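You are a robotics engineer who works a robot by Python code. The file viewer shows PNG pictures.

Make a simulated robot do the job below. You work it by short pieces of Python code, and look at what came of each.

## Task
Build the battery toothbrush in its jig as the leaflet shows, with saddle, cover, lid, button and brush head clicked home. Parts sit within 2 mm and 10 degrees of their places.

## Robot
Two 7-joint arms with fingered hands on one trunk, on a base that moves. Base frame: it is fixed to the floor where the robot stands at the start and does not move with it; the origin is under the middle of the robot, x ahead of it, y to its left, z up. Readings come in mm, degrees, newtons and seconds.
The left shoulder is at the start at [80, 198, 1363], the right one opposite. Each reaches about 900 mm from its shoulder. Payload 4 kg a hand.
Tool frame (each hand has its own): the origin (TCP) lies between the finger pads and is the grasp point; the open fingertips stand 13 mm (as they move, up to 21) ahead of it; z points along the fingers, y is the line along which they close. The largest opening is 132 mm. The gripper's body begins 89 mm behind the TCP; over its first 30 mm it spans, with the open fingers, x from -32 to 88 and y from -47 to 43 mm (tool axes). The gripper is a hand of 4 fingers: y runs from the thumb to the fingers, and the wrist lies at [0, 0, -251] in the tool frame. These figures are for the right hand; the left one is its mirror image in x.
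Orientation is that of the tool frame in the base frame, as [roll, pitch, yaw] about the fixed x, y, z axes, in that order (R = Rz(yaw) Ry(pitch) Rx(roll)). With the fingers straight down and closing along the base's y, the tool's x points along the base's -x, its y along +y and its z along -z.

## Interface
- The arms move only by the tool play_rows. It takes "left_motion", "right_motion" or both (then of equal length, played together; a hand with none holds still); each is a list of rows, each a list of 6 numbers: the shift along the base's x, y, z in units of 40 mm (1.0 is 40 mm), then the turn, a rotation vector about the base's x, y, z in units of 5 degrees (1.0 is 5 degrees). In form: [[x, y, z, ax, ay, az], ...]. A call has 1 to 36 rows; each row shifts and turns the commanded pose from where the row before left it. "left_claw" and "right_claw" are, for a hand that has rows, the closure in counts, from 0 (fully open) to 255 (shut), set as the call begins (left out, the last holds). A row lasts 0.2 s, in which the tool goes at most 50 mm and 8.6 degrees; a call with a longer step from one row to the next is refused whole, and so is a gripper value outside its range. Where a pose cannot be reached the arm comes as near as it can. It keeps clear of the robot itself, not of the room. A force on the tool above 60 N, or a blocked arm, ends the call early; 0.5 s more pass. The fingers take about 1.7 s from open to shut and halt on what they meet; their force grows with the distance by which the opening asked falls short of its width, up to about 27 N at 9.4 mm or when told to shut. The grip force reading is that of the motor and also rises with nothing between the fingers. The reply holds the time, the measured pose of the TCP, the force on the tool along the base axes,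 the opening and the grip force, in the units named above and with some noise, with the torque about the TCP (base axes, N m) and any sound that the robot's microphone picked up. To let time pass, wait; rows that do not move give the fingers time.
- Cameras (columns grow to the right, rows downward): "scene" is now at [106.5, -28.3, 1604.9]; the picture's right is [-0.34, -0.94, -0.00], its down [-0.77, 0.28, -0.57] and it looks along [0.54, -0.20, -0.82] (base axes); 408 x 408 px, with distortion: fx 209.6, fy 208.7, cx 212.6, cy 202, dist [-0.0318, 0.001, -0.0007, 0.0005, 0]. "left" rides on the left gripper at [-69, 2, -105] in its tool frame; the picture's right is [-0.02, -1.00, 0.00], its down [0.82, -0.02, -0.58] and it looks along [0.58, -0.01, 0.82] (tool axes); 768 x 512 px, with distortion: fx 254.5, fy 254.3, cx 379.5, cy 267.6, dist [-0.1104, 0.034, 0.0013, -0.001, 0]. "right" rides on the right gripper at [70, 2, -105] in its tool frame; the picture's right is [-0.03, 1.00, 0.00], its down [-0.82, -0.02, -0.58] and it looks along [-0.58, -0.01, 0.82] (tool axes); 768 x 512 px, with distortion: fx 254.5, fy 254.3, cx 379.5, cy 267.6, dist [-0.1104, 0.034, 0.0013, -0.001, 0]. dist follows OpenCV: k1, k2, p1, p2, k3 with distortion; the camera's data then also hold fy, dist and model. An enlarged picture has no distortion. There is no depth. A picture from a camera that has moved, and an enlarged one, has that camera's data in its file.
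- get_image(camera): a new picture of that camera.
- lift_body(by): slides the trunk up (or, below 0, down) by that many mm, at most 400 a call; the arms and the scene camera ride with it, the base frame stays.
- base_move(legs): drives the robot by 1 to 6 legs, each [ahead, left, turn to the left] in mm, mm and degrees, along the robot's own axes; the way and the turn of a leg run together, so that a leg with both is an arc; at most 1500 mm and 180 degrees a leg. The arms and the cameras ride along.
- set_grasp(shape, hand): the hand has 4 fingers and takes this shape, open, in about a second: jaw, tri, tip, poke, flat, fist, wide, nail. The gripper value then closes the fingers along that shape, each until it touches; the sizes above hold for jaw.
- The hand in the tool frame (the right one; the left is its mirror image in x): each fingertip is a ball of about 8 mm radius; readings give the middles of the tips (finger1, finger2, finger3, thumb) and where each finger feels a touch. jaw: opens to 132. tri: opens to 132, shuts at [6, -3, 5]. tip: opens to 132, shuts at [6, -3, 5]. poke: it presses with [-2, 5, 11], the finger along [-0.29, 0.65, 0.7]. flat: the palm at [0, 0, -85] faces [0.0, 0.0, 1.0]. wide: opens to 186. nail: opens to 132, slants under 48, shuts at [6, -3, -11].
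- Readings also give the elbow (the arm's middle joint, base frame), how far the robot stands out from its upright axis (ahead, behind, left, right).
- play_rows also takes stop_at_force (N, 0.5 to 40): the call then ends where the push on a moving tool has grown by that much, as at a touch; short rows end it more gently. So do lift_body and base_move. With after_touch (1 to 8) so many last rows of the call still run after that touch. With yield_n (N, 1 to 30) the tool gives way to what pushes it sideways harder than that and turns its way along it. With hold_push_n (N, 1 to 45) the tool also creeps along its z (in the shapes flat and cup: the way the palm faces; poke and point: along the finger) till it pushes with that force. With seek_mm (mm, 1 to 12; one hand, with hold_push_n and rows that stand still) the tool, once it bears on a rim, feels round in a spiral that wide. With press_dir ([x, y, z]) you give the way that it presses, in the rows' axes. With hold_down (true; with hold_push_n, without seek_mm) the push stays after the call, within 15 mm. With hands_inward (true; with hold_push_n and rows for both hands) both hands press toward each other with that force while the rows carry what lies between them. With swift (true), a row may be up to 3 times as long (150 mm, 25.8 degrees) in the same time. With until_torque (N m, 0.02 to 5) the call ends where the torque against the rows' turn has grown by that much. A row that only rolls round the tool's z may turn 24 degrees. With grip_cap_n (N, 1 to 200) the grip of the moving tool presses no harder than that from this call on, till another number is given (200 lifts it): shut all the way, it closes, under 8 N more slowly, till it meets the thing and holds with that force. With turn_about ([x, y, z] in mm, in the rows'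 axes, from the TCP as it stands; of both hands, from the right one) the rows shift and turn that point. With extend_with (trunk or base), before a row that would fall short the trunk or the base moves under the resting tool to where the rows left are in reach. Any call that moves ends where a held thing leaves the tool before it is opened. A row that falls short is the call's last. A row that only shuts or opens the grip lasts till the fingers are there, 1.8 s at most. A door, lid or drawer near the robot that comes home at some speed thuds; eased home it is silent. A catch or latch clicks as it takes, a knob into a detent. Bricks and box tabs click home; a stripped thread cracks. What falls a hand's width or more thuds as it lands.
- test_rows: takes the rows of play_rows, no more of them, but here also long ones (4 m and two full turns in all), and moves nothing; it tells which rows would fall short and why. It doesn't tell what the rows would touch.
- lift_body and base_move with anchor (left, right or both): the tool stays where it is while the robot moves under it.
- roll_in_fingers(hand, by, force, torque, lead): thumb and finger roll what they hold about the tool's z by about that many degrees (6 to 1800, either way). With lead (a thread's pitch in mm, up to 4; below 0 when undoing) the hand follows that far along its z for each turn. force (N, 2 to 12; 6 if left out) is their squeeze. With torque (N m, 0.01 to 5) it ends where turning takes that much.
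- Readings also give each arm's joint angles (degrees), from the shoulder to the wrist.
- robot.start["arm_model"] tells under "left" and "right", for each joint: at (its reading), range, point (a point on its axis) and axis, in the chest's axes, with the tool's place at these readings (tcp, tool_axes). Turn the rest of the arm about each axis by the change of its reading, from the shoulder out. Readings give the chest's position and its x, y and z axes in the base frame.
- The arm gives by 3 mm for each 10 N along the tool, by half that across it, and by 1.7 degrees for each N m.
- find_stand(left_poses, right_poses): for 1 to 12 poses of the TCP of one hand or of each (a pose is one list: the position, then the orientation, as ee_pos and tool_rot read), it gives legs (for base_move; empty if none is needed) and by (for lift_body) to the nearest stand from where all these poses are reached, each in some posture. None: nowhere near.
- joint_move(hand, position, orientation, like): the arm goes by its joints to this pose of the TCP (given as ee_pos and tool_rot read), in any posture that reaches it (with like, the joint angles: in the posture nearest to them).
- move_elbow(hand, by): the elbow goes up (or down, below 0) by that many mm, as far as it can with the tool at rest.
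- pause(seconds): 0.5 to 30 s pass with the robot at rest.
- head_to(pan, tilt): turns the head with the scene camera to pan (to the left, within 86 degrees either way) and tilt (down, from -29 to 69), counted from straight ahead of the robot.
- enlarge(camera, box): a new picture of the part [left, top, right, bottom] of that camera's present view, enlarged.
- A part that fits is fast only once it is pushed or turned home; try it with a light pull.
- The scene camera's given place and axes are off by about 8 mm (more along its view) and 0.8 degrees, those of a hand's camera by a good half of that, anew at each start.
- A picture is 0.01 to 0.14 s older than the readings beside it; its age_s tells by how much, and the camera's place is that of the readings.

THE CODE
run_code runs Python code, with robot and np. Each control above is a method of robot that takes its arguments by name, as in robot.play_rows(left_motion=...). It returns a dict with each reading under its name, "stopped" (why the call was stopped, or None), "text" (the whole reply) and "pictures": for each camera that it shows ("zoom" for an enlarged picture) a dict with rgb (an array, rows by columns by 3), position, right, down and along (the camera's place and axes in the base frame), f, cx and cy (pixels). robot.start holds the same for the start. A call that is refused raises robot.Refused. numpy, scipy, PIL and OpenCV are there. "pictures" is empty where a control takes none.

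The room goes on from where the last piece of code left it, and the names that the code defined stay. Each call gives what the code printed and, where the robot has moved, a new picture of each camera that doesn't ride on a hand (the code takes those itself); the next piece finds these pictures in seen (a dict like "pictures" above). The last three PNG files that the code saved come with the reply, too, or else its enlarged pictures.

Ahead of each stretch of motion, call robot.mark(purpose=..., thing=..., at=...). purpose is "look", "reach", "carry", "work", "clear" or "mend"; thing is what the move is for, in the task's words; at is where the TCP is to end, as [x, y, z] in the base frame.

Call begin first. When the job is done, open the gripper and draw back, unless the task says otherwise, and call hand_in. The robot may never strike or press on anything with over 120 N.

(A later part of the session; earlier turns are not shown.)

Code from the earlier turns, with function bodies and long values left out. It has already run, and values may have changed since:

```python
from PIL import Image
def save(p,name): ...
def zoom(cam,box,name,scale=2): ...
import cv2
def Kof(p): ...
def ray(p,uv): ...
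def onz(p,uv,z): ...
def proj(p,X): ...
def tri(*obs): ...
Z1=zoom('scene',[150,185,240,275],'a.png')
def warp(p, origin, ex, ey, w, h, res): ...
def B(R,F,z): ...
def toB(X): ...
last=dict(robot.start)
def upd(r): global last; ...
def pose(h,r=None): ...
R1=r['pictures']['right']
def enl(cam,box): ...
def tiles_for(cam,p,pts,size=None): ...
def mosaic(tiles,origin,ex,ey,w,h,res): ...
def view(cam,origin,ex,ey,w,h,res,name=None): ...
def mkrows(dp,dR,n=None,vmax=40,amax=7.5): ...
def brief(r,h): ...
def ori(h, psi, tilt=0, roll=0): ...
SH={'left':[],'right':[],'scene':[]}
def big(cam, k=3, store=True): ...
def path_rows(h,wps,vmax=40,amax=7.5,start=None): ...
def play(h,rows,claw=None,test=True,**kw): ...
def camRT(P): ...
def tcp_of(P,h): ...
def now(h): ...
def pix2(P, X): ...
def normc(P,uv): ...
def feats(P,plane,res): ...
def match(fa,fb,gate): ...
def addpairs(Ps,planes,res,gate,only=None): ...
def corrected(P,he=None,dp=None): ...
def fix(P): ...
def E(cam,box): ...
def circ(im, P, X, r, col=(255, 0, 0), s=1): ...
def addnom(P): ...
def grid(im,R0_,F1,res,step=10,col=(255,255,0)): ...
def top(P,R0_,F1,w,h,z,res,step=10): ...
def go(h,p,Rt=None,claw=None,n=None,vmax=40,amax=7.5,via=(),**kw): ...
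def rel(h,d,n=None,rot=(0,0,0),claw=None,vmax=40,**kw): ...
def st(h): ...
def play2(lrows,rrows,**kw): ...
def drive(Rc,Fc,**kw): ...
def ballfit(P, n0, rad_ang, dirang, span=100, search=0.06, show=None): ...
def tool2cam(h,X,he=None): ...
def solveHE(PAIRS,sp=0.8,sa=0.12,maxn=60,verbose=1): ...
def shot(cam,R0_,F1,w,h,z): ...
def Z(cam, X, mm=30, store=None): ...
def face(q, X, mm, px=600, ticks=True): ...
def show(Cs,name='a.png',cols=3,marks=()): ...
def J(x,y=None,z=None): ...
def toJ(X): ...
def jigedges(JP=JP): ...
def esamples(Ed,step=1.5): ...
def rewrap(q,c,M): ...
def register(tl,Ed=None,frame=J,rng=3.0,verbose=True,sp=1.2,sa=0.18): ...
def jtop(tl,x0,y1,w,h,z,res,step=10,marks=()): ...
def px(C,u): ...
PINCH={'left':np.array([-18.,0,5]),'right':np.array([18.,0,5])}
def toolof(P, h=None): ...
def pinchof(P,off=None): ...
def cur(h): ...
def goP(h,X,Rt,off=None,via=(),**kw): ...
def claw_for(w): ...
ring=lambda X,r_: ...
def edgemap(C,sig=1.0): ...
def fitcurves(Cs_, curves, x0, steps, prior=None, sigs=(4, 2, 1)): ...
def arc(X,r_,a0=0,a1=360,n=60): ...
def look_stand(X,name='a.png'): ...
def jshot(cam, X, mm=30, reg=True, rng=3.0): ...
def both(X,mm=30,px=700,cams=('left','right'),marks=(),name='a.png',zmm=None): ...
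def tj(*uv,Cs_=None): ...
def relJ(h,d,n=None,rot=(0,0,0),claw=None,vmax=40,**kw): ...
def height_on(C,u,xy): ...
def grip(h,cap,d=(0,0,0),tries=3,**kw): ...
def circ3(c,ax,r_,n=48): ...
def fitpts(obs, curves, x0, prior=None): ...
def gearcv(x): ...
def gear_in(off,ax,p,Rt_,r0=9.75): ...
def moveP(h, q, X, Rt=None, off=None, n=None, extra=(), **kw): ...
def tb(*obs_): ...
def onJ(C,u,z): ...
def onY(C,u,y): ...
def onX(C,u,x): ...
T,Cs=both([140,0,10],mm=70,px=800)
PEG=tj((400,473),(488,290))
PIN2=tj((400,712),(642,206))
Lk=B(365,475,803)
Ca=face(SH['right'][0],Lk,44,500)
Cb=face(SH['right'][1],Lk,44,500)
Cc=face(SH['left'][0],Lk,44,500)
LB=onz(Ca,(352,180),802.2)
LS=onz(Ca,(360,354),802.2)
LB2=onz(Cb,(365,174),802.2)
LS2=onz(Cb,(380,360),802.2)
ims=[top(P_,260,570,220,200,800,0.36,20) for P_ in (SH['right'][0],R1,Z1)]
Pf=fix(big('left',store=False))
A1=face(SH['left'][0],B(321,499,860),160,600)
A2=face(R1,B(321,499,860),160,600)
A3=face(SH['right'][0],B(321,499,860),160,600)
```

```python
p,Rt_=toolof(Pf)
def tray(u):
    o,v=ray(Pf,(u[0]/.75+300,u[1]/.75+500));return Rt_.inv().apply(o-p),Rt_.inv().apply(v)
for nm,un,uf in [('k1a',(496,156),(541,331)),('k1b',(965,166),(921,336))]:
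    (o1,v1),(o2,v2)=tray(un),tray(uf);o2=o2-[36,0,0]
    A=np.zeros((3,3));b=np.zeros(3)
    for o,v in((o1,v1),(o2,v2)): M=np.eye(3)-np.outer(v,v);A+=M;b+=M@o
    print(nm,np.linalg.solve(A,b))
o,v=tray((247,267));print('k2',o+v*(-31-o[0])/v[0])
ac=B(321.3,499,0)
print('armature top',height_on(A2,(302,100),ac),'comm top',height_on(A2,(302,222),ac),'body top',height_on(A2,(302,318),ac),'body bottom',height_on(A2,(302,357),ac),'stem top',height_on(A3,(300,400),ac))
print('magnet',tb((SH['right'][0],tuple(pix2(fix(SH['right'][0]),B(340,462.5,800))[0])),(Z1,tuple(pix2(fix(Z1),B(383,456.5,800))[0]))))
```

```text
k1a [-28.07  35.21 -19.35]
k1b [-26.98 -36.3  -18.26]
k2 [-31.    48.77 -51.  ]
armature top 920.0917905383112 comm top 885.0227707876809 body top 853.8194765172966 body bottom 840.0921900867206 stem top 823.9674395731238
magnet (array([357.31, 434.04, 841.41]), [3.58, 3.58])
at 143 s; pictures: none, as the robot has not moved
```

```python
def handpts(h,w,shape='nail'):
    s=8+w/2;P_=[]
    ch=[(s,-10.8,8),(s+20,-19,9.8),(s*.75+37,-51,12.5),(36,-95,13)] if shape=='nail' else [(s,5,8),(s+15,-10,9.8),(s*.7+30,-45,12.5),(36,-95,13)]
    for x in(18,-18):
        for sg in(1,-1):
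            for a,b in zip(ch[:-1],ch[1:]):
                for t in np.linspace(0,1,7): P_.append([x,sg*(a[0]+t*(b[0]-a[0])),a[1]+t*(b[1]-a[1]),a[2]+t*(b[2]-a[2])])
    m=1 if h=='right' else -1
    for x in np.linspace(-22,78,8):
        for y in np.linspace(-37,37,6):
            for z in(-99,-115,-135):
                if x<=30 or abs(y)<20: P_.append([m*x,y,z,10])
    for z in(-150,-175): P_+=[[-m*55,0,z,22],[0,0,z,42]]
    return np.array(P_)
def col(R_,F_,z0,z1,r_): return [[*B(R_,F_,z),r_] for z in np.arange(z0,z1+.1,2.5)]
OB={'arm':col(321.3,499,800,824,6.7)+col(321.3,499,824,920,1.8)+[[*B(321.3+9*np.cos(a),499+9*np.sin(a),z),4.5] for a in np.arange(0,6.28,.4) for z in(840,846,852)]+col(321.3,499,858,881,6)}
for nm,dR_ in(('mag1',0),('mag2',52)): OB[nm]=sum([col(R_+dR_,F_,800,839.5,3.2) for R_,F_ in[(364,434),(369,428),(371,420),(369,412),(364,406)]],[])
OB['plate']=sum([col(R_,419,800,838,2) for R_ in range(297,320,4)],[]);OB['brush']=col(302,465,800,810,6)
OB['leaf']=[[*B(R_,566+(z-800)*.58,z),1] for R_ in range(305,480,6) for z in range(800,1040,6)]
def clear(h,X,Rt,w,OB,off=None,shape='nail'):
    H_=handpts(h,w,shape);p=np.array(X)-Rt.apply(PINCH[h] if off is None else off);W_=p+Rt.apply(H_[:,:3])
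    return {k:round(float((np.linalg.norm(W_[:,None]-np.array(v)[None,:,:3],axis=2)-H_[:,3:]-np.array(v)[None,:,3]).min()),1) for k,v in OB.items()}
LB=B(367.5,488,800);LS=B(380,472.2,800);uL=(LS-LB)/np.linalg.norm(LS-LB)
for nm,X in(('small',LS),('bar',LS-9*uL)):
  for psi in (28,33,38,43,48):
    for tilt in (0,10,17):
        print(nm,psi,tilt,clear('left',X+[0,0,1],ori('left',psi,tilt),10,OB))
for psi in (198,208,218,228):
    print('big',psi,clear('left',LB,ori('left',psi,0),12,OB),'bar',clear('left',LS-9*uL,ori('left',psi,0),6,OB))
```

```text
small 28 0 {'arm': -9.1, 'mag1': 12.9, 'mag2': 39.2, 'plate': 25.3, 'brush': 22.8, 'leaf': 38.9}
small 28 10 {'arm': -3.2, 'mag1': 7.3, 'mag2': 34.8, 'plate': 22.2, 'brush': 25.1, 'leaf': 43.9}
small 28 17 {'arm': 0.8, 'mag1': 3.5, 'mag2': 26.8, 'plate': 20.9, 'brush': 26.9, 'leaf': 47.9}
small 33 0 {'arm': -5.0, 'mag1': 9.7, 'mag2': 40.6, 'plate': 23.9, 'brush': 19.8, 'leaf': 38.0}
small 33 10 {'arm': 0.6, 'mag1': 3.8, 'mag2': 34.7, 'plate': 22.3, 'brush': 22.8, 'leaf': 43.0}
small 33 17 {'arm': 4.0, 'mag1': -0.1, 'mag2': 26.3, 'plate': 22.1, 'brush': 24.9, 'leaf': 47.0}
small 38 0 {'arm': -0.4, 'mag1': 6.3, 'mag2': 41.7, 'plate': 23.2, 'brush': 17.4, 'leaf': 37.5}
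small 38 10 {'arm': 4.5, 'mag1': 0.2, 'mag2': 34.9, 'plate': 23.2, 'brush': 21.0, 'leaf': 42.4}
small 38 17 {'arm': 7.3, 'mag1': -3.7, 'mag2': 26.8, 'plate': 24.0, 'brush': 23.4, 'leaf': 46.2}
small 43 0 {'arm': 4.4, 'mag1': 2.8, 'mag2': 42.8, 'plate': 23.2, 'brush': 15.6, 'leaf': 37.4}
small 43 10 {'arm': 8.4, 'mag1': -3.4, 'mag2': 35.0, 'plate': 24.8, 'brush': 19.6, 'leaf': 42.1}
small 43 17 {'arm': 10.8, 'mag1': -7.3, 'mag2': 27.4, 'plate': 26.6, 'brush': 22.5, 'leaf': 45.7}
small 48 0 {'arm': 9.1, 'mag1': -0.7, 'mag2': 41.8, 'plate': 24.0, 'brush': 14.6, 'leaf': 37.6}
small 48 10 {'arm': 12.5, 'mag1': -7.0, 'mag2': 35.6, 'plate': 27.1, 'brush': 18.8, 'leaf': 42.1}
small 48 17 {'arm': 14.0, 'mag1': -10.7, 'mag2': 28.8, 'plate': 26.9, 'brush': 22.2, 'leaf': 45.7}
bar 28 0 {'arm': -14.5, 'mag1': 21.9, 'mag2': 47.1, 'plate': 28.7, 'brush': 23.6, 'leaf': 32.4}
bar 28 10 {'arm': -11.4, 'mag1': 16.1, 'mag2': 35.1, 'plate': 24.0, 'brush': 25.0, 'leaf': 37.6}
bar 28 17 {'arm': -7.9, 'mag1': 11.7, 'mag2': 25.2, 'plate': 21.3, 'brush': 26.0, 'leaf': 41.8}
bar 33 0 {'arm': -11.8, 'mag1': 18.6, 'mag2': 46.7, 'plate': 26.5, 'brush': 20.1, 'leaf': 31.5}
bar 33 10 {'arm': -7.7, 'mag1': 12.4, 'mag2': 34.7, 'plate': 23.1, 'brush': 22.0, 'leaf': 36.7}
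bar 33 17 {'arm': -4.4, 'mag1': 7.8, 'mag2': 25.0, 'plate': 21.4, 'brush': 23.7, 'leaf': 40.9}
bar 38 0 {'arm': -7.2, 'mag1': 15.1, 'mag2': 46.7, 'plate': 24.9, 'brush': 16.9, 'leaf': 31.0}
bar 38 10 {'arm': -3.5, 'mag1': 8.7, 'mag2': 35.1, 'plate': 23.0, 'brush': 19.5, 'leaf': 36.2}
bar 38 17 {'arm': -0.6, 'mag1': 4.0, 'mag2': 25.1, 'plate': 22.4, 'brush': 21.4, 'leaf': 40.1}
bar 43 0 {'arm': -2.5, 'mag1': 11.5, 'mag2': 47.0, 'plate': 24.0, 'brush': 14.1, 'leaf': 31.0}
bar 43 10 {'arm': 0.5, 'mag1': 5.0, 'mag2': 34.8, 'plate': 23.6, 'brush': 17.3, 'leaf': 35.8}
bar 43 17 {'arm': 2.9, 'mag1': 0.2, 'mag2': 25.4, 'plate': 24.2, 'brush': 19.7, 'leaf': 39.7}
bar 48 0 {'arm': 1.0, 'mag1': 7.8, 'mag2': 46.6, 'plate': 23.9, 'brush': 11.9, 'leaf': 31.1}
bar 48 10 {'arm': 3.9, 'mag1': 1.3, 'mag2': 34.9, 'plate': 25.1, 'brush': 15.7, 'leaf': 35.8}
bar 48 17 {'arm': 6.2, 'mag1': -3.6, 'mag2': 26.3, 'plate': 26.7, 'brush': 18.6, 'leaf': 39.6}
big 198 {'arm': -0.4, 'mag1': 2.5, 'mag2': 17.7, 'plate': 13.6, 'brush': 18.6, 'leaf': 53.6} bar {'arm': 9.5, 'mag1': -8.4, 'mag2': 7.3, 'plate': 15.7, 'brush': 25.4, 'leaf': 61.0}
big 208 {'arm': 7.2, 'mag1': -2.4, 'mag2': 22.8, 'plate': 16.9, 'brush': 19.4, 'leaf': 53.4} bar {'arm': 17.0, 'mag1': -11.4, 'mag2': 11.8, 'plate': 22.2, 'brush': 27.6, 'leaf': 63.1}
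big 218 {'arm': 11.1, 'mag1': -9.0, 'mag2': 26.3, 'plate': 24.1, 'brush': 22.3, 'leaf': 48.5} bar {'arm': 10.6, 'mag1': -12.7, 'mag2': 14.8, 'plate': 26.0, 'brush': 31.3, 'leaf': 58.4}
big 228 {'arm': 4.1, 'mag1': -12.3, 'mag2': 25.5, 'plate': 25.5, 'brush': 26.8, 'leaf': 44.3} bar {'arm': 3.4, 'mag1': -8.9, 'mag2': 14.5, 'plate': 25.0, 'brush': 36.1, 'leaf': 54.3}
at 143 s; pictures: none, as the robot has not moved
```

```python
OB2={k:OB[k] for k in('arm','mag1','mag2')}
for psi in (196,200,204):
    for roll in (-10,-5,5):
        print('big',psi,roll,clear('left',LB,ori('left',psi,0,roll),8,OB2))
for psi in (33,38):
  for tilt in (8,15):
    for roll in (5,10): print('small',psi,tilt,roll,clear('left',LS,ori('left',psi,tilt,roll),5,OB2))
for psi,tilt,roll in [(38,8,10),(38,15,10),(38,12,15)]: print('bar',psi,tilt,roll,clear('left',LS-9*uL,ori('left',psi,tilt,roll),2,OB2))
for psi in (-90,-100,-110,-120):
    for roll in(-10,-20): print('poke big',psi,roll,clear('left',LB,ori('left',psi,10,roll),0,OB2),clear('left',LB+B(40,25,0),ori('left',psi,10,roll),0,OB2))
for dR_,dF in [(20,20),(25,25),(35,25),(10,35),(0,35)]:
    print(dR_,dF,clear('left',LS-9*uL+B(dR_,dF,0),ori('left',218,0),6,OB))
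```

```text
big 196 -10 {'arm': -1.8, 'mag1': 2.9, 'mag2': 16.4}
big 196 -5 {'arm': -2.5, 'mag1': 3.1, 'mag2': 16.2}
big 196 5 {'arm': -1.5, 'mag1': 3.2, 'mag2': 15.2}
big 200 -10 {'arm': 0.7, 'mag1': 1.2, 'mag2': 18.9}
big 200 -5 {'arm': 0.4, 'mag1': 1.4, 'mag2': 18.8}
big 200 5 {'arm': 1.7, 'mag1': 1.5, 'mag2': 18.2}
big 204 -10 {'arm': 3.2, 'mag1': -0.8, 'mag2': 21.0}
big 204 -5 {'arm': 3.4, 'mag1': -0.6, 'mag2': 20.9}
big 204 5 {'arm': 4.8, 'mag1': -0.4, 'mag2': 20.7}
small 33 8 5 {'arm': -0.9, 'mag1': 3.3, 'mag2': 36.3}
small 33 8 10 {'arm': -0.1, 'mag1': 3.5, 'mag2': 36.5}
small 33 15 5 {'arm': 3.5, 'mag1': -1.7, 'mag2': 28.3}
small 33 15 10 {'arm': 4.2, 'mag1': -1.8, 'mag2': 28.6}
small 38 8 5 {'arm': 2.4, 'mag1': 0.1, 'mag2': 36.9}
small 38 8 10 {'arm': 2.3, 'mag1': 0.9, 'mag2': 37.0}
small 38 15 5 {'arm': 6.3, 'mag1': -4.9, 'mag2': 28.7}
small 38 15 10 {'arm': 6.5, 'mag1': -4.1, 'mag2': 30.1}
bar 38 8 10 {'arm': -6.3, 'mag1': 9.5, 'mag2': 36.5}
bar 38 15 10 {'arm': -2.1, 'mag1': 4.3, 'mag2': 27.8}
bar 38 12 15 {'arm': -3.4, 'mag1': 7.9, 'mag2': 32.5}
poke big -90 -10 {'arm': -9.7, 'mag1': 9.3, 'mag2': 17.8} {'arm': 9.9, 'mag1': 43.1, 'mag2': 35.6}
poke big -90 -20 {'arm': 0.0, 'mag1': 17.9, 'mag2': 24.0} {'arm': 25.5, 'mag1': 51.9, 'mag2': 44.7}
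poke big -100 -10 {'arm': -5.2, 'mag1': 12.4, 'mag2': 18.2} {'arm': 23.0, 'mag1': 41.8, 'mag2': 32.2}
poke big -100 -20 {'arm': 7.9, 'mag1': 20.1, 'mag2': 22.4} {'arm': 39.2, 'mag1': 51.7, 'mag2': 41.0}
poke big -110 -10 {'arm': 1.3, 'mag1': 12.4, 'mag2': 20.6} {'arm': 36.2, 'mag1': 42.1, 'mag2': 27.9}
poke big -110 -20 {'arm': 13.7, 'mag1': 19.7, 'mag2': 22.6} {'arm': 42.9, 'mag1': 52.5, 'mag2': 36.2}
poke big -120 -10 {'arm': 8.7, 'mag1': 6.4, 'mag2': 24.2} {'arm': 36.0, 'mag1': 44.0, 'mag2': 25.3}
poke big -120 -20 {'arm': 11.6, 'mag1': 13.7, 'mag2': 24.9} {'arm': 39.7, 'mag1': 54.0, 'mag2': 32.3}
20 20 {'arm': 20.6, 'mag1': 6.3, 'mag2': 16.4, 'plate': 53.4, 'brush': 49.6, 'leaf': 39.6}
25 25 {'arm': 22.4, 'mag1': 12.5, 'mag2': 16.2, 'plate': 60.3, 'brush': 54.8, 'leaf': 34.9}
35 25 {'arm': 31.3, 'mag1': 19.6, 'mag2': 8.7, 'plate': 66.9, 'brush': 63.6, 'leaf': 35.0}
10 35 {'arm': 4.5, 'mag1': 11.5, 'mag2': 34.1, 'plate': 52.9, 'brush': 44.9, 'leaf': 25.7}
0 35 {'arm': -4.2, 'mag1': 10.8, 'mag2': 40.9, 'plate': 45.2, 'brush': 37.1, 'leaf': 25.8}
at 143 s; pictures: none, as the robot has not moved
```

```python
robot.mark(purpose='reach',thing='link',at=list(B(430,480,885)))
r=upd(robot.set_grasp(shape='tip',hand='left'))
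pl,Rl=cur('left');pr,Rr=cur('right')
lr=path_rows('left',[(pl+B(-20,0,35),Rl,2),(B(985,478,890),ori('left',-58,0),14)],start=(pl,Rl))
rr=path_rows('right',[(B(1385,500,880),ori('right',0,35),17)],start=(pr,Rr))
r=play2(lr,rr,left_claw=claw_for(22),grip_cap_n=200)
r=drive(630,25);brief(r,'left');brief(r,'right');print(r['left_fingertips'],r['stands out'])
Sd=B(838,735,806)
Ca=face(Z('right',Sd,60),Sd,70,600);Cb=face(Z('scene',Sd,100),Sd,200,600);Cc=face(Z('left',LS,160),LS-10*uL,130,600)
show([Ca,Cb,Cc])
```

```text
Traceback (most recent call last):
  File "code108", line 7, in <module>
    r=play2(lr,rr,left_claw=claw_for(22),grip_cap_n=200)
  File "code24", line 6, in play2
    if 'would fall short' in t: raise RuntimeError(t)
                                ^^^^^^^^^^^^^^^^^^^^^
RuntimeError: right hand would fall short: row 9, 10, 11, 12, 14 (row 9: joint 5 at its end (1 is at the shoulder); short by 1.0 mm and 6.0 degrees; another posture of the arm reaches the last pose; with extend_with the robot looks for a place from which the rows are in reach)
left fingertips at the last pose, as now bent (base frame): [[780.0, -758.0, 884.0], [810.0, -778.0, 884.0], [892.0, -657.0, 884.0], [862.0, -636.0, 884.0]]
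right fingertips at the last pose, as now bent (base frame): [[991.0, -1053.0, 879.0], [1018.0, -1041.0, 899.0], [1034.0, -1077.0, 899.0], [1006.0, -1090.0, 878.0]]
at 144 s; pictures: scene
```

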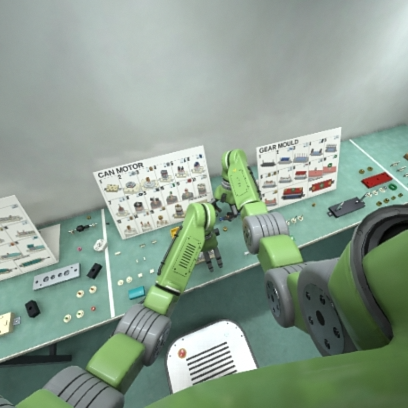

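```python
def ok(h,rows):
    t=robot.test_rows(**{h+'_motion':rows})['text'];return 'ok' if 'every row is in reach' in t else t.split('\n')[0][:230]
print(last['right_joint angles'],last['left_joint angles'])
for F_,z,tilt in [(500,880,10),(500,880,20),(450,900,30),(450,930,35),(520,920,35),(420,880,35)]:
    print(F_,z,tilt,ok('right',path_rows('right',[(B(1385,F_,z),ori('right',0,tilt),17)],start=(pr,Rr))))
for tilt in (25,35,45):
    Rt=ori('right',0,tilt);X=B(838,735,810)-Rt.apply([18,0,5])
    print(tilt,robot.find_stand(right_poses=[list(X+B(550,0,0))+list(Rt.as_euler('xyz',degrees=True))])['text'])
```

```text
[10.2, 17.6, 38.3, 33.3, 142.3, 133.9, -102.5] [-42.4, 4.9, 29.9, 66.1, 142.7, 120.6, 2.5]
500 880 10 ok
500 880 20 ok
450 900 30 ok
450 930 35 right hand would fall short: row 11, 12 (row 11: joint 5 at its end (1 is at the shoulder); short by 2.0 mm and 3.0 degrees; another posture of the arm reaches the last pose; with extend_with the robot looks for a place from which
520 920 35 right hand would fall short: row 10, 11 (row 10: joint 5 at its end (1 is at the shoulder); short by 2.0 mm and 6.0 degrees; another posture of the arm reaches the last pose; with extend_with the robot looks for a place from which
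420 880 35 right hand would fall short: row 10, 11, 12, 14, 15 (row 10: joint 3, 5 at its end (1 is at the shoulder); short by 3.0 mm and 4.0 degrees; another posture of the arm reaches the last pose; with extend_with the robot looks for a p
25 legs: [[75.0, 0.0, 0.0]]
by: -200.0
35 legs: [[75.0, 0.0, 0.0]]
by: -100.0
45 legs: [[75.0, 0.0, 0.0]]
by: -100.0
at 144 s; pictures: scene
```

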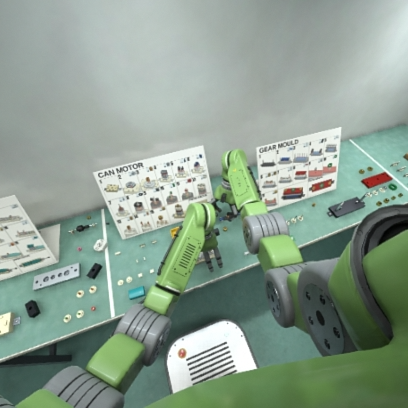

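```python
lr=path_rows('left',[(pl+B(-20,0,35),Rl,2),(B(985,415,890),ori('left',-58,0),14)],start=(pl,Rl))
rr=path_rows('right',[(B(1385,480,885),ori('right',0,20),17)],start=(pr,Rr))
r=play2(lr,rr,left_claw=claw_for(22),grip_cap_n=200)
r=drive(635,60);brief(r,'left');brief(r,'right');print(r['left_fingertips'],r['stands out'])
Sd=B(838,735,806)
Ca=face(Z('right',Sd,60),Sd,70,600);Cb=face(Z('scene',Sd,100),Sd,200,600);Cc=face(Z('left',LS,160),LS-10*uL,130,600)
show([Ca,Cb,Cc])
```

```text
t=147.7 left B=[986.06 414.99 890.2 ] rot=[-179.8    0.1  -34.1] F=[ 0.51 -0.33  0.3 ] w=22.7 g=0.1 stop=None left joints allow a turn about the tool's z of: [160.0, -210.0] | right joints allow a turn about the tool's z of: [120.0, -230.0]
t=147.7 right B=[1383.91  480.07  884.9 ] rot=[ 179.6   19.9 -156.4] F=[ 0.5  -0.11  0.5 ] w=23.6 g=0.1 stop=None left joints allow a turn about the tool's z of: [160.0, -210.0] | right joints allow a turn about the tool's z of: [120.0, -230.0]
base [639.42  53.22   0.  ] 0.1313833312007091 None
t=151.2 left B=[447.05 485.42 889.3 ] rot=[-179.7    0.1  -34.5] F=[ 0.82  0.62 -0.3 ] w=22.7 g=0.0 stop=None 
t=151.2 right B=[846.7  546.86 884.8 ] rot=[ 179.6   19.9 -156.5] F=[ 0.6  -0.37 -0.4 ] w=23.6 g=0.1 stop=None 
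[[-18.1, 18.1, 4.6], [17.2, 19.4, 4.5], [18.2, -17.7, 4.5], [-17.7, -19.8, 5.7]] [515.0, 275.0, 278.0, 277.0]
at 151 s; pictures: scene, a.png
```

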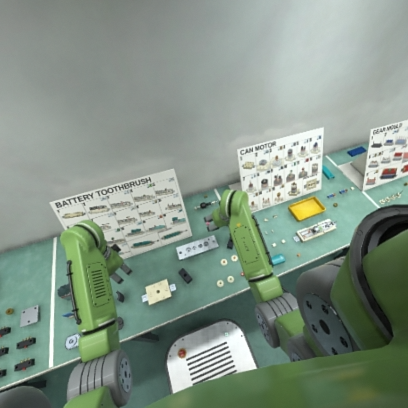

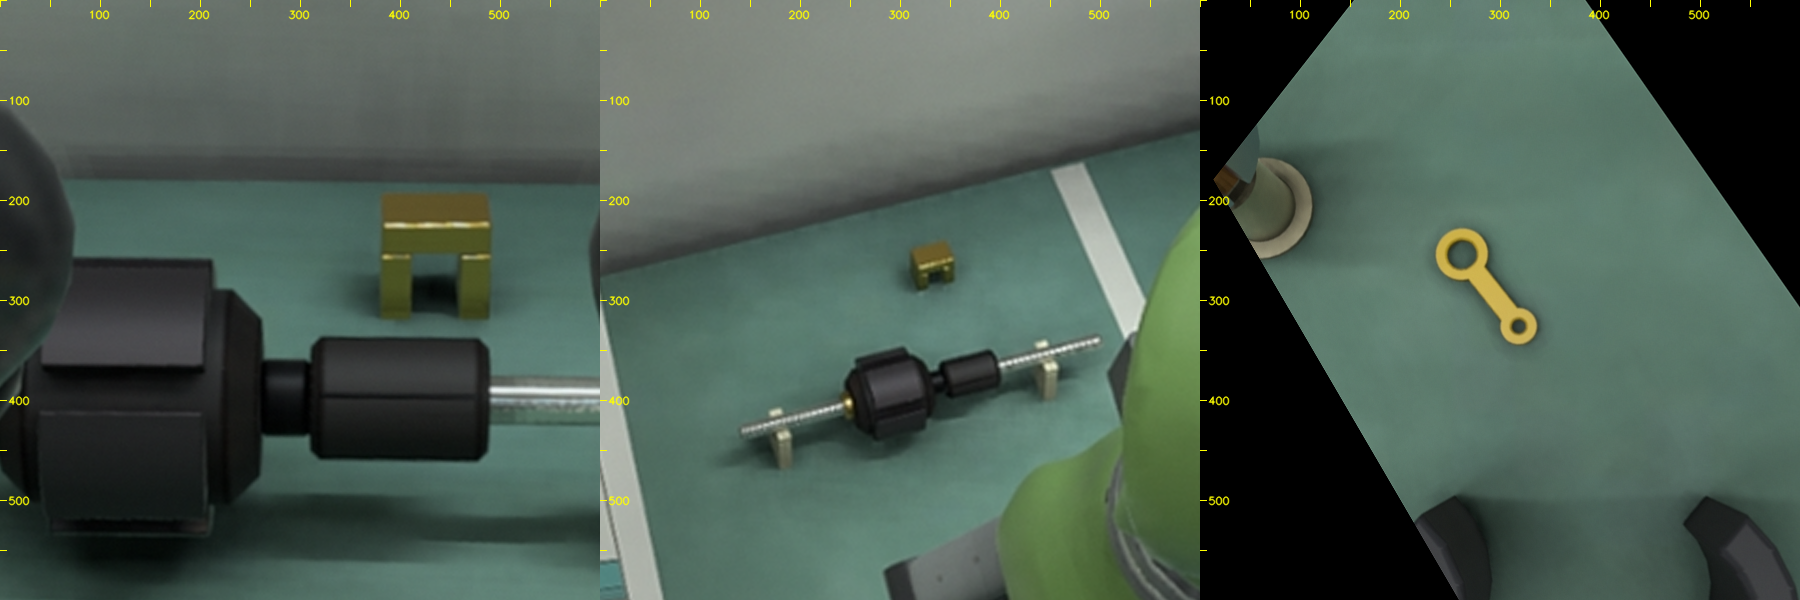

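```python
Sd1,Sd2=Ca,Cb
LB=onz(Cc,(261,254),802.2);LS=onz(Cc,(318,326),802.2);print(toB(LB),toB(LS),np.linalg.norm(LB-LS),'arm',toB(onz(Cc,(62,208),801.5)),'mag tips',toB(onz(Cc,(255,497),841.5)),toB(onz(Cc,(507,497),841.5)))
def box(h):
    p,Rt=now(h);m=1 if h=='right' else -1
    return [p+Rt.apply([[m*a,b,z] for a,b in[(-32,-47),(88,-47),(88,43),(-32,43),(-32,-47)]]) for z in(-89,)]+[p+Rt.apply([m*70,0,-105])]
Xl=now('left')[0]+[0,0,100];Xr=now('right')[0]+[0,0,100]
show([face(Z('scene',Xl,260),Xl,260,600),face(Z('scene',Xr,260),Xr,260,600),face(Z('right',Xl,300),Xl,260,600)],marks=box('left')+box('right'))
Pf=fix(big('left',store=False));Image.fromarray(cv2.resize(Pf['rgb'][500:,300:2300],None,fx=.75,fy=.75,interpolation=cv2.INTER_AREA)).save('b.png')
```

```text
[365.49 489.68 802.2 ] [377.98 474.01 802.2 ] 20.039875972654553 arm [320.52 500.47 801.5 ] mag tips [370.12 441.07 841.5 ] [410.75 441.76 841.5 ]
at 151 s; pictures: a.png, b.png
```

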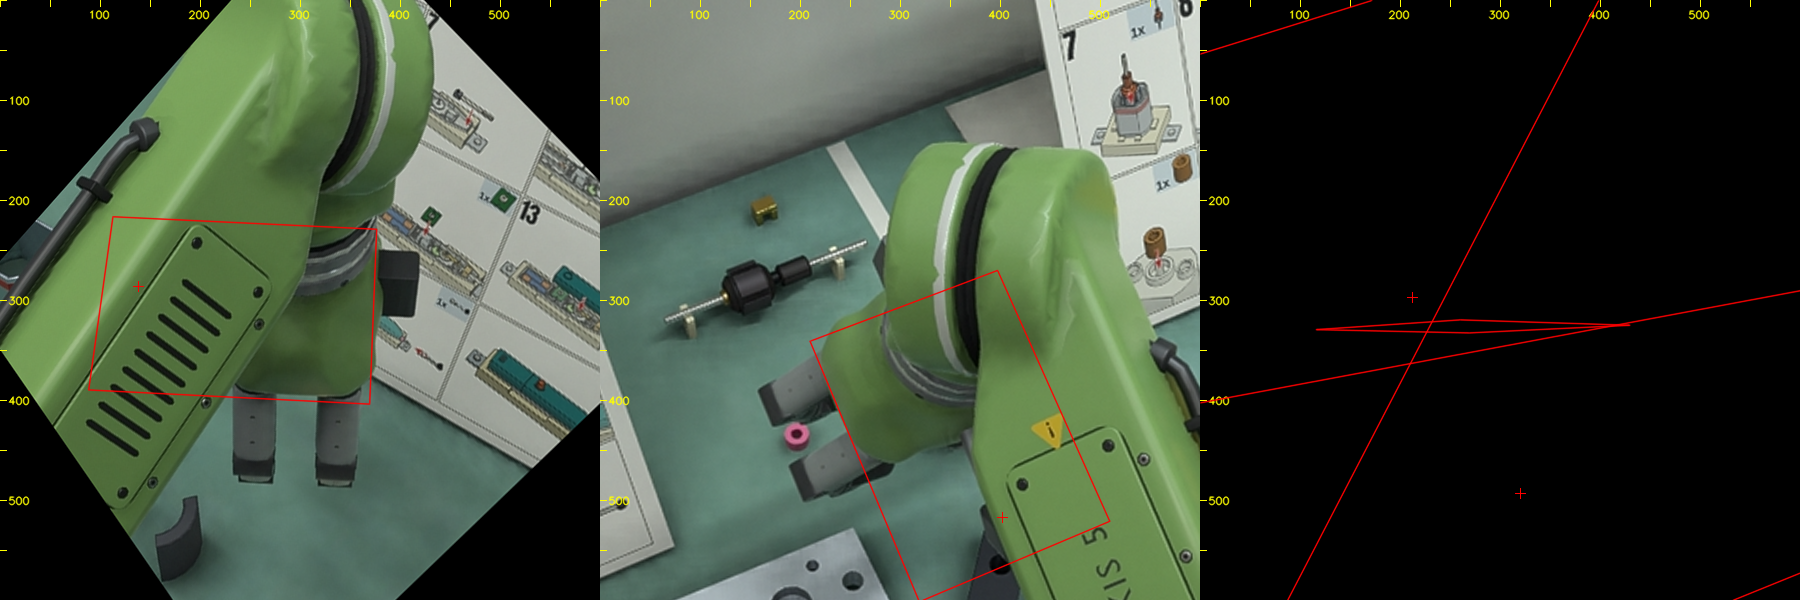

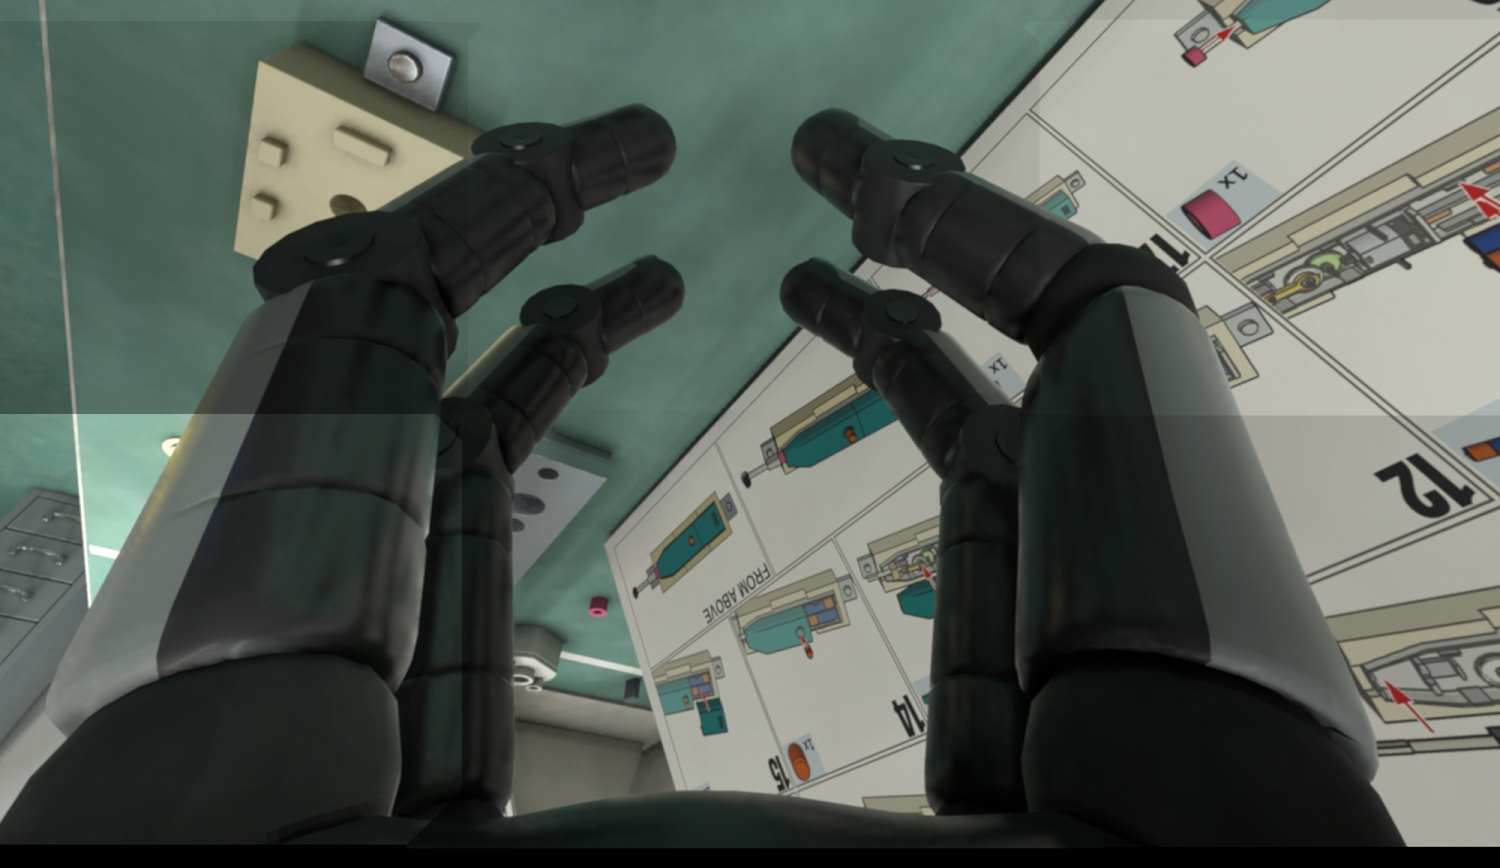

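```python
p,Rt_=toolof(Pf)
for nm,u,xx in [('k1',(520,140),-28),('k1b',(913,160),-28),('k2',(338,250),-31)]:
    o,v=tray(u);print(nm,o+v*(xx-o[0])/v[0])
def handpts(h,w,shape='nail'):
    s=8+w/2;P_=[]
    ch=[(s,-10.8,8),(s+20,-19,9.8),(s*.75+37,-51,12.5),(36,-95,13)] if shape=='nail' else [(s,5,8),(s+15.5,-9.5,9.8),(s*.65+32,-44,12.5),(34,-95,13)]
    for x in(18,-18):
        for sg in(1,-1):
            for a,b in zip(ch[:-1],ch[1:]):
                for t in np.linspace(0,1,7): P_.append([x,sg*(a[0]+t*(b[0]-a[0])),a[1]+t*(b[1]-a[1]),a[2]+t*(b[2]-a[2])])
    m=1 if h=='right' else -1
    for x in np.linspace(-25,80,9):
        for y in (np.linspace(-37,37,6) if x<=30 else(-10,10)):
            for z in(-99,-115,-135): P_.append([m*x,y,z,10])
    for z in(-150,-175): P_+=[[-m*46,0,z,20],[0,0,z,42]]
    return np.array(P_)
uL=(LS-LB)/np.linalg.norm(LS-LB);print(np.degrees(np.arctan2(*toB(uL)[1::-1])))
LC=(LB-5.65*uL+LS+4*uL)/2;LC[2]=800
shift=LC-B(372.9,481.1,800);print(toB(LC))
for psi in(-50,-54,-58,-62,-66):
    print(psi,clear('left',LC,ori('left',psi,0),20,OB,off=[-18,0,14.7],shape='tip'))
```

```text
k1 [-28.    33.49 -13.5 ]
k1b [-28.   -27.87 -18.46]
k2 [-31.    41.35 -47.85]
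-51.436464373740584
[371.22 482.49 800.  ]
-50 {'arm': 2.5, 'mag1': 22.6, 'mag2': 12.8, 'plate': 67.0, 'brush': 49.8, 'leaf': 31.5}
-54 {'arm': 5.4, 'mag1': 20.0, 'mag2': 13.3, 'plate': 67.1, 'brush': 51.7, 'leaf': 32.0}
-58 {'arm': 8.3, 'mag1': 17.3, 'mag2': 14.3, 'plate': 67.7, 'brush': 53.5, 'leaf': 32.6}
-62 {'arm': 11.2, 'mag1': 14.7, 'mag2': 15.7, 'plate': 65.0, 'brush': 55.1, 'leaf': 33.5}
-66 {'arm': 13.8, 'mag1': 12.2, 'mag2': 13.6, 'plate': 62.4, 'brush': 56.6, 'leaf': 34.5}
at 151 s; pictures: none, as the robot has not moved
```

```python
TIPL=np.array([-18,0,14.6]);RtL=ori('left',-59,0.5)
robot.mark(purpose='reach',thing='link',at=list(LC-RtL.apply(TIPL)))
r=goP('left',LC+[0,0,14],RtL,off=TIPL,via=[(LC+B(4,-1,55),RtL,2),(LC+[0,0,30],RtL,2)],n=3,stop_at_force=5)
q=Z('left',LC,150);C=face(q,LC,110,900);pp=pinchof(q,TIPL);print(toB(pp))
show([C],marks=[pp*[1,1,0]+[0,0,802.2]])
```

```text
t=155.8 left B=[386.6  490.41 829.6 ] rot=[179.8  -0.5 -35. ] F=[ 0.57  0.3  -0.6 ] w=22.7 g=0.1 stop=None left joints allow a turn about the tool's z of: [160.0, -200.0]
[370.28 482.89 815.  ]
at 156 s; pictures: scene, a.png
```

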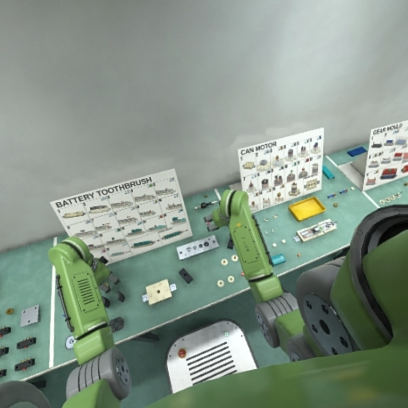

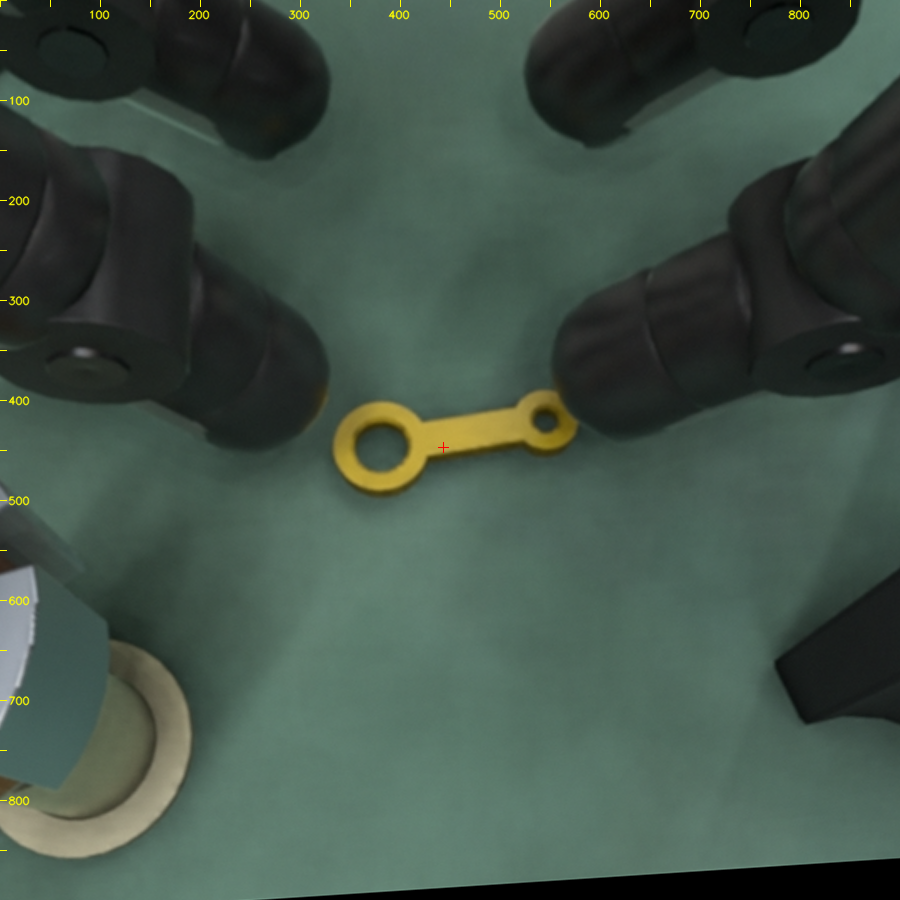

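```python
st('left'); st('right')
print(PINCH, TIPL)
```

```text
left TCP [385.52 492.14 829.8 ] psi,tilt,roll [-58.84   0.66  -0.1 ]
right TCP [845.43 547.07 885.01] psi,tilt,roll [-0.38 19.86  0.26]
{'left': array([-18. ,   0. ,  -2.7]), 'right': array([18. ,  0. , -2.7])} [-18.    0.   14.6]
at 156 s; pictures: none, as the robot has not moved
```

```python
q=Z('left',B(371,482,802),110)
C=face(q,B(371,482,802),110,900)
pp=pinchof(q,TIPL)
print(toB(pp))
show([C],'a.png',1,marks=[pp, np.array([pp[0],pp[1],802])])
P=big('left',2)
from PIL import Image
Image.fromarray(P['rgb']).save('b.png')
P2=big('right',2)
Image.fromarray(P2['rgb']).save('c.png')
```

```text
[370.28 482.89 815.  ]
at 156 s; pictures: a.png, b.png, c.png
```

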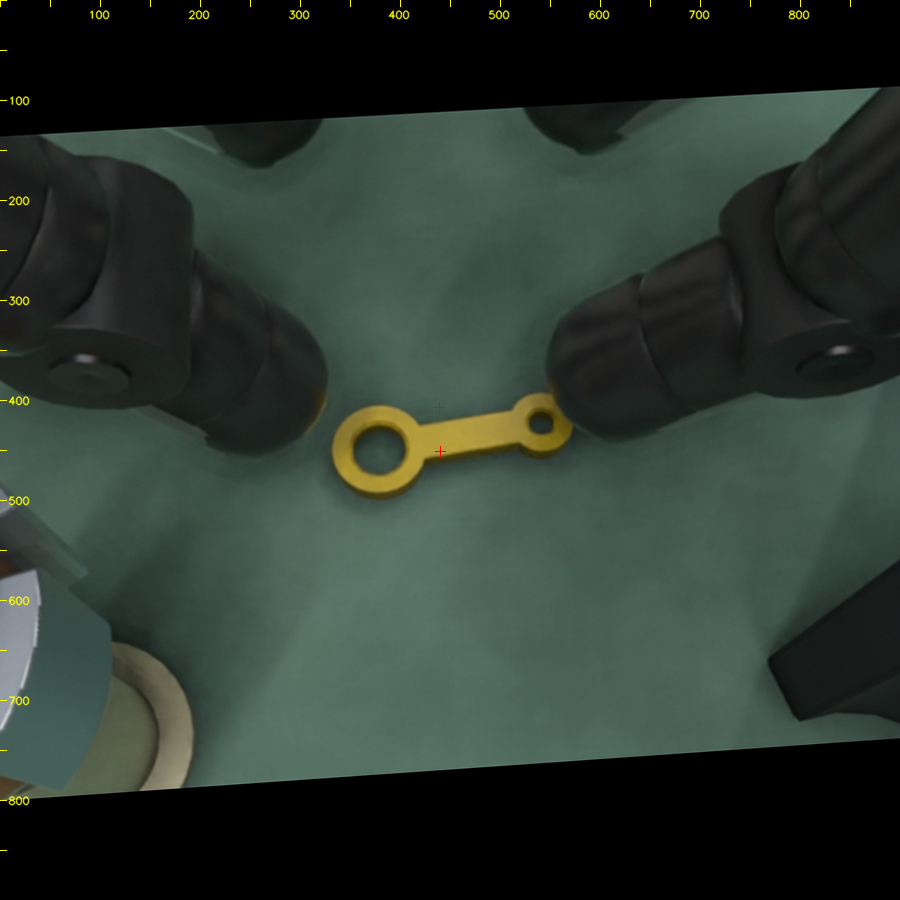

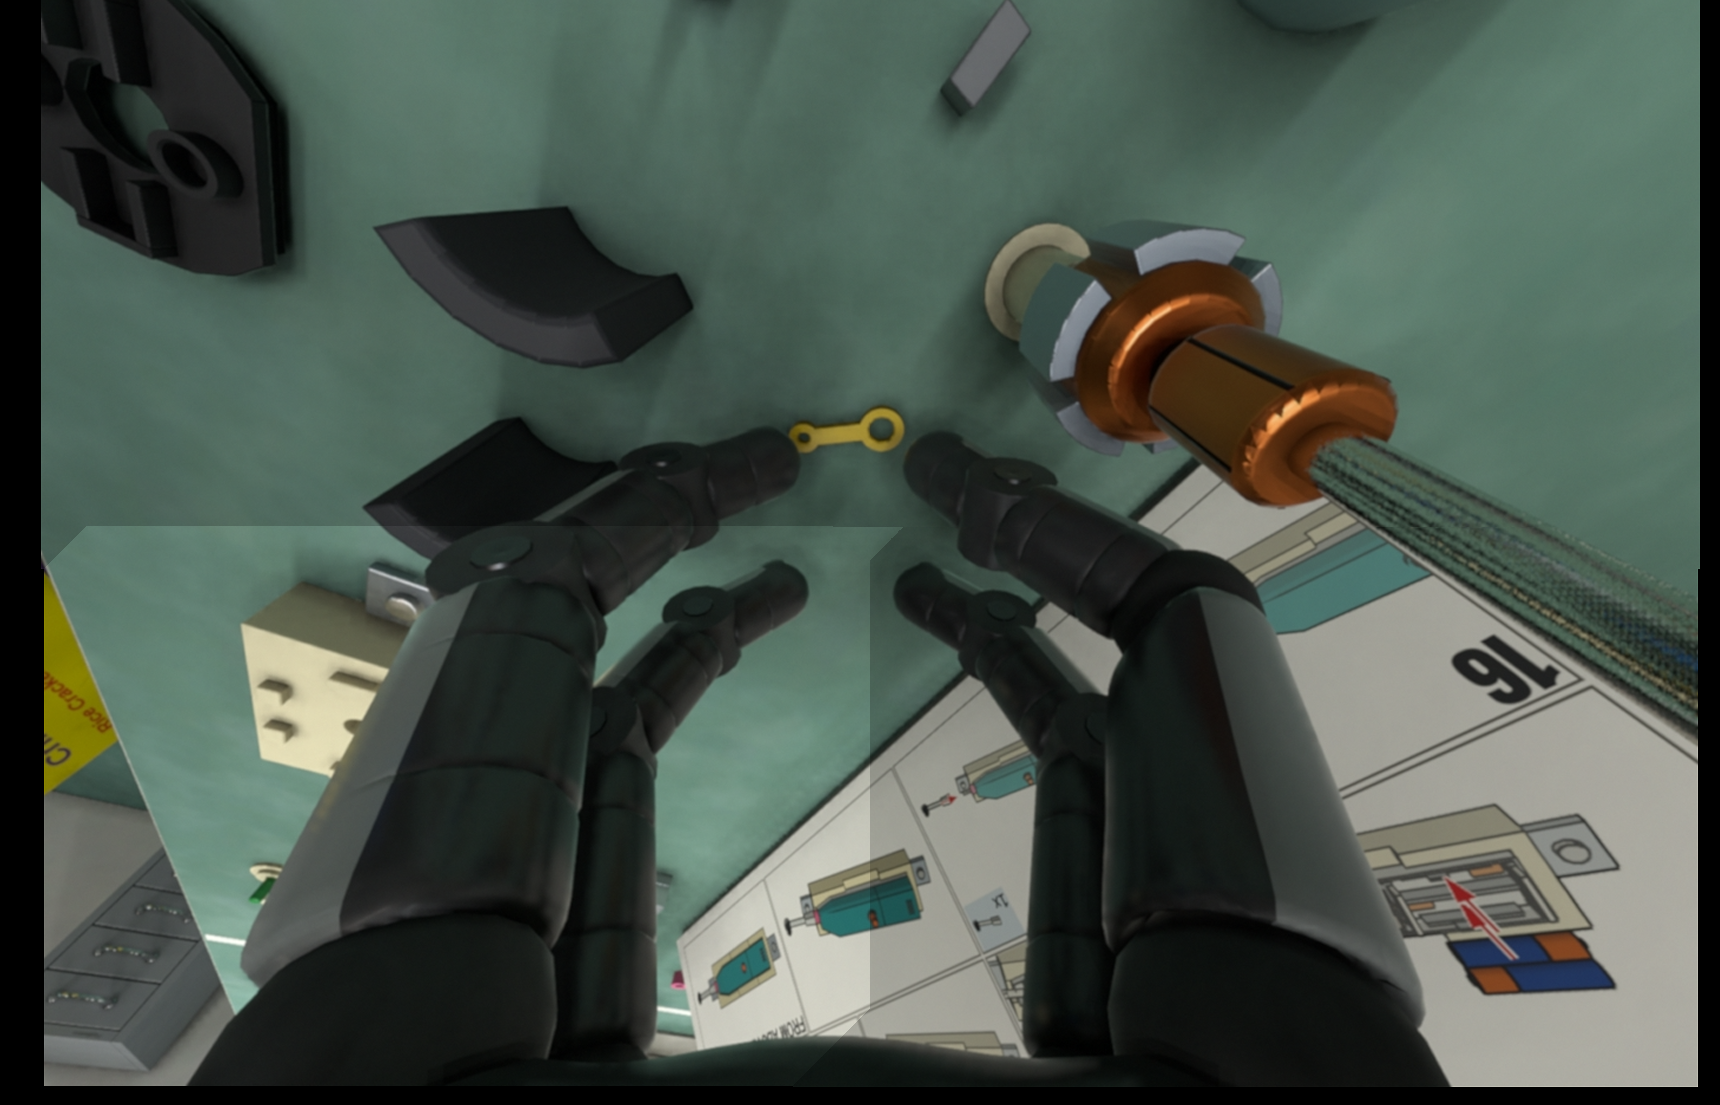

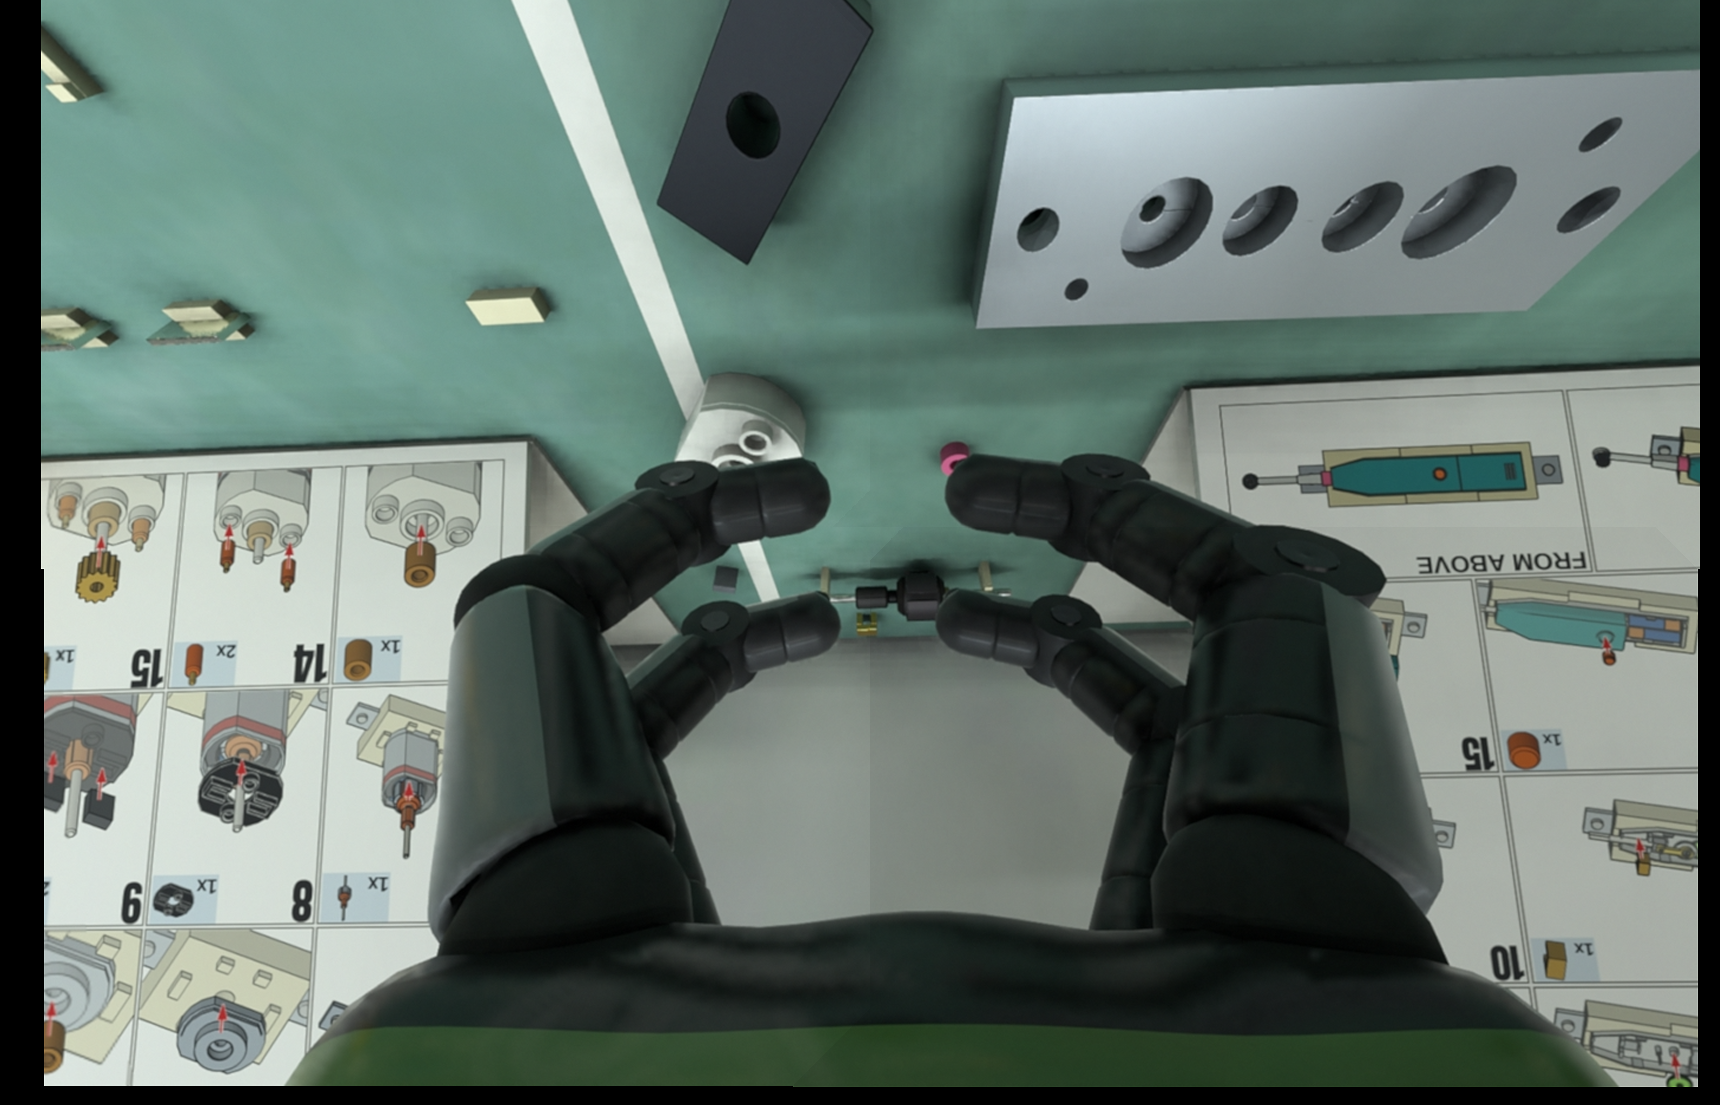

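```python
Xb=onz(C,(380,449),802.2); Xs=onz(C,(541,422),802.2)
print(toB(Xb),toB(Xs),np.linalg.norm(Xb-Xs))
u=(Xs-Xb)/np.linalg.norm(Xs-Xb)
Xm=(Xb-5.65*u+Xs+4*u)/2
print(toB(Xm), toB(pp))
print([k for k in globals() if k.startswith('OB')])
print(type(OB), np.shape(OB) if not isinstance(OB,(list,dict)) else len(OB))
for (R_,F_,ps) in [(371.5,483.5,-59),(385,490,-59),(400,492,-52),(420,493,-42),(440,493,-30),(470,490,-7.5)]:
    print(R_,F_,ps,clear('left',B(R_,F_,800),ori('left',ps,0.5),22.7,OB,off=TIPL,shape='tip'))
```

```text
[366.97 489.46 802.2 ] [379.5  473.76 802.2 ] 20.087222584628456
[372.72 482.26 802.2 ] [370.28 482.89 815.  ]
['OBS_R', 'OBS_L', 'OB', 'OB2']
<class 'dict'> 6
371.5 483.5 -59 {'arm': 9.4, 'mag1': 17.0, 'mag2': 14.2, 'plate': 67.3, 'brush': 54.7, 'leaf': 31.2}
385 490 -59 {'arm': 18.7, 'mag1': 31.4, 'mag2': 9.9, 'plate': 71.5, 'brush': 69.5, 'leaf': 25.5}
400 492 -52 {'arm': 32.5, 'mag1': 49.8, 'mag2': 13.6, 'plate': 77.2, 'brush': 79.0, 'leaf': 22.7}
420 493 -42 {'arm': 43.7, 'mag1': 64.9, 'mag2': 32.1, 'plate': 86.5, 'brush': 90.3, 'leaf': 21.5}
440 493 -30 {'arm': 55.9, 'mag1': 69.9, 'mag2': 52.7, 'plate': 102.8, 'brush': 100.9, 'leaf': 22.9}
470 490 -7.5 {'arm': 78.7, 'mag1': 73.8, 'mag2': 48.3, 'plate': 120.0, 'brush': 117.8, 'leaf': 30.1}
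at 156 s; pictures: none, as the robot has not moved
```

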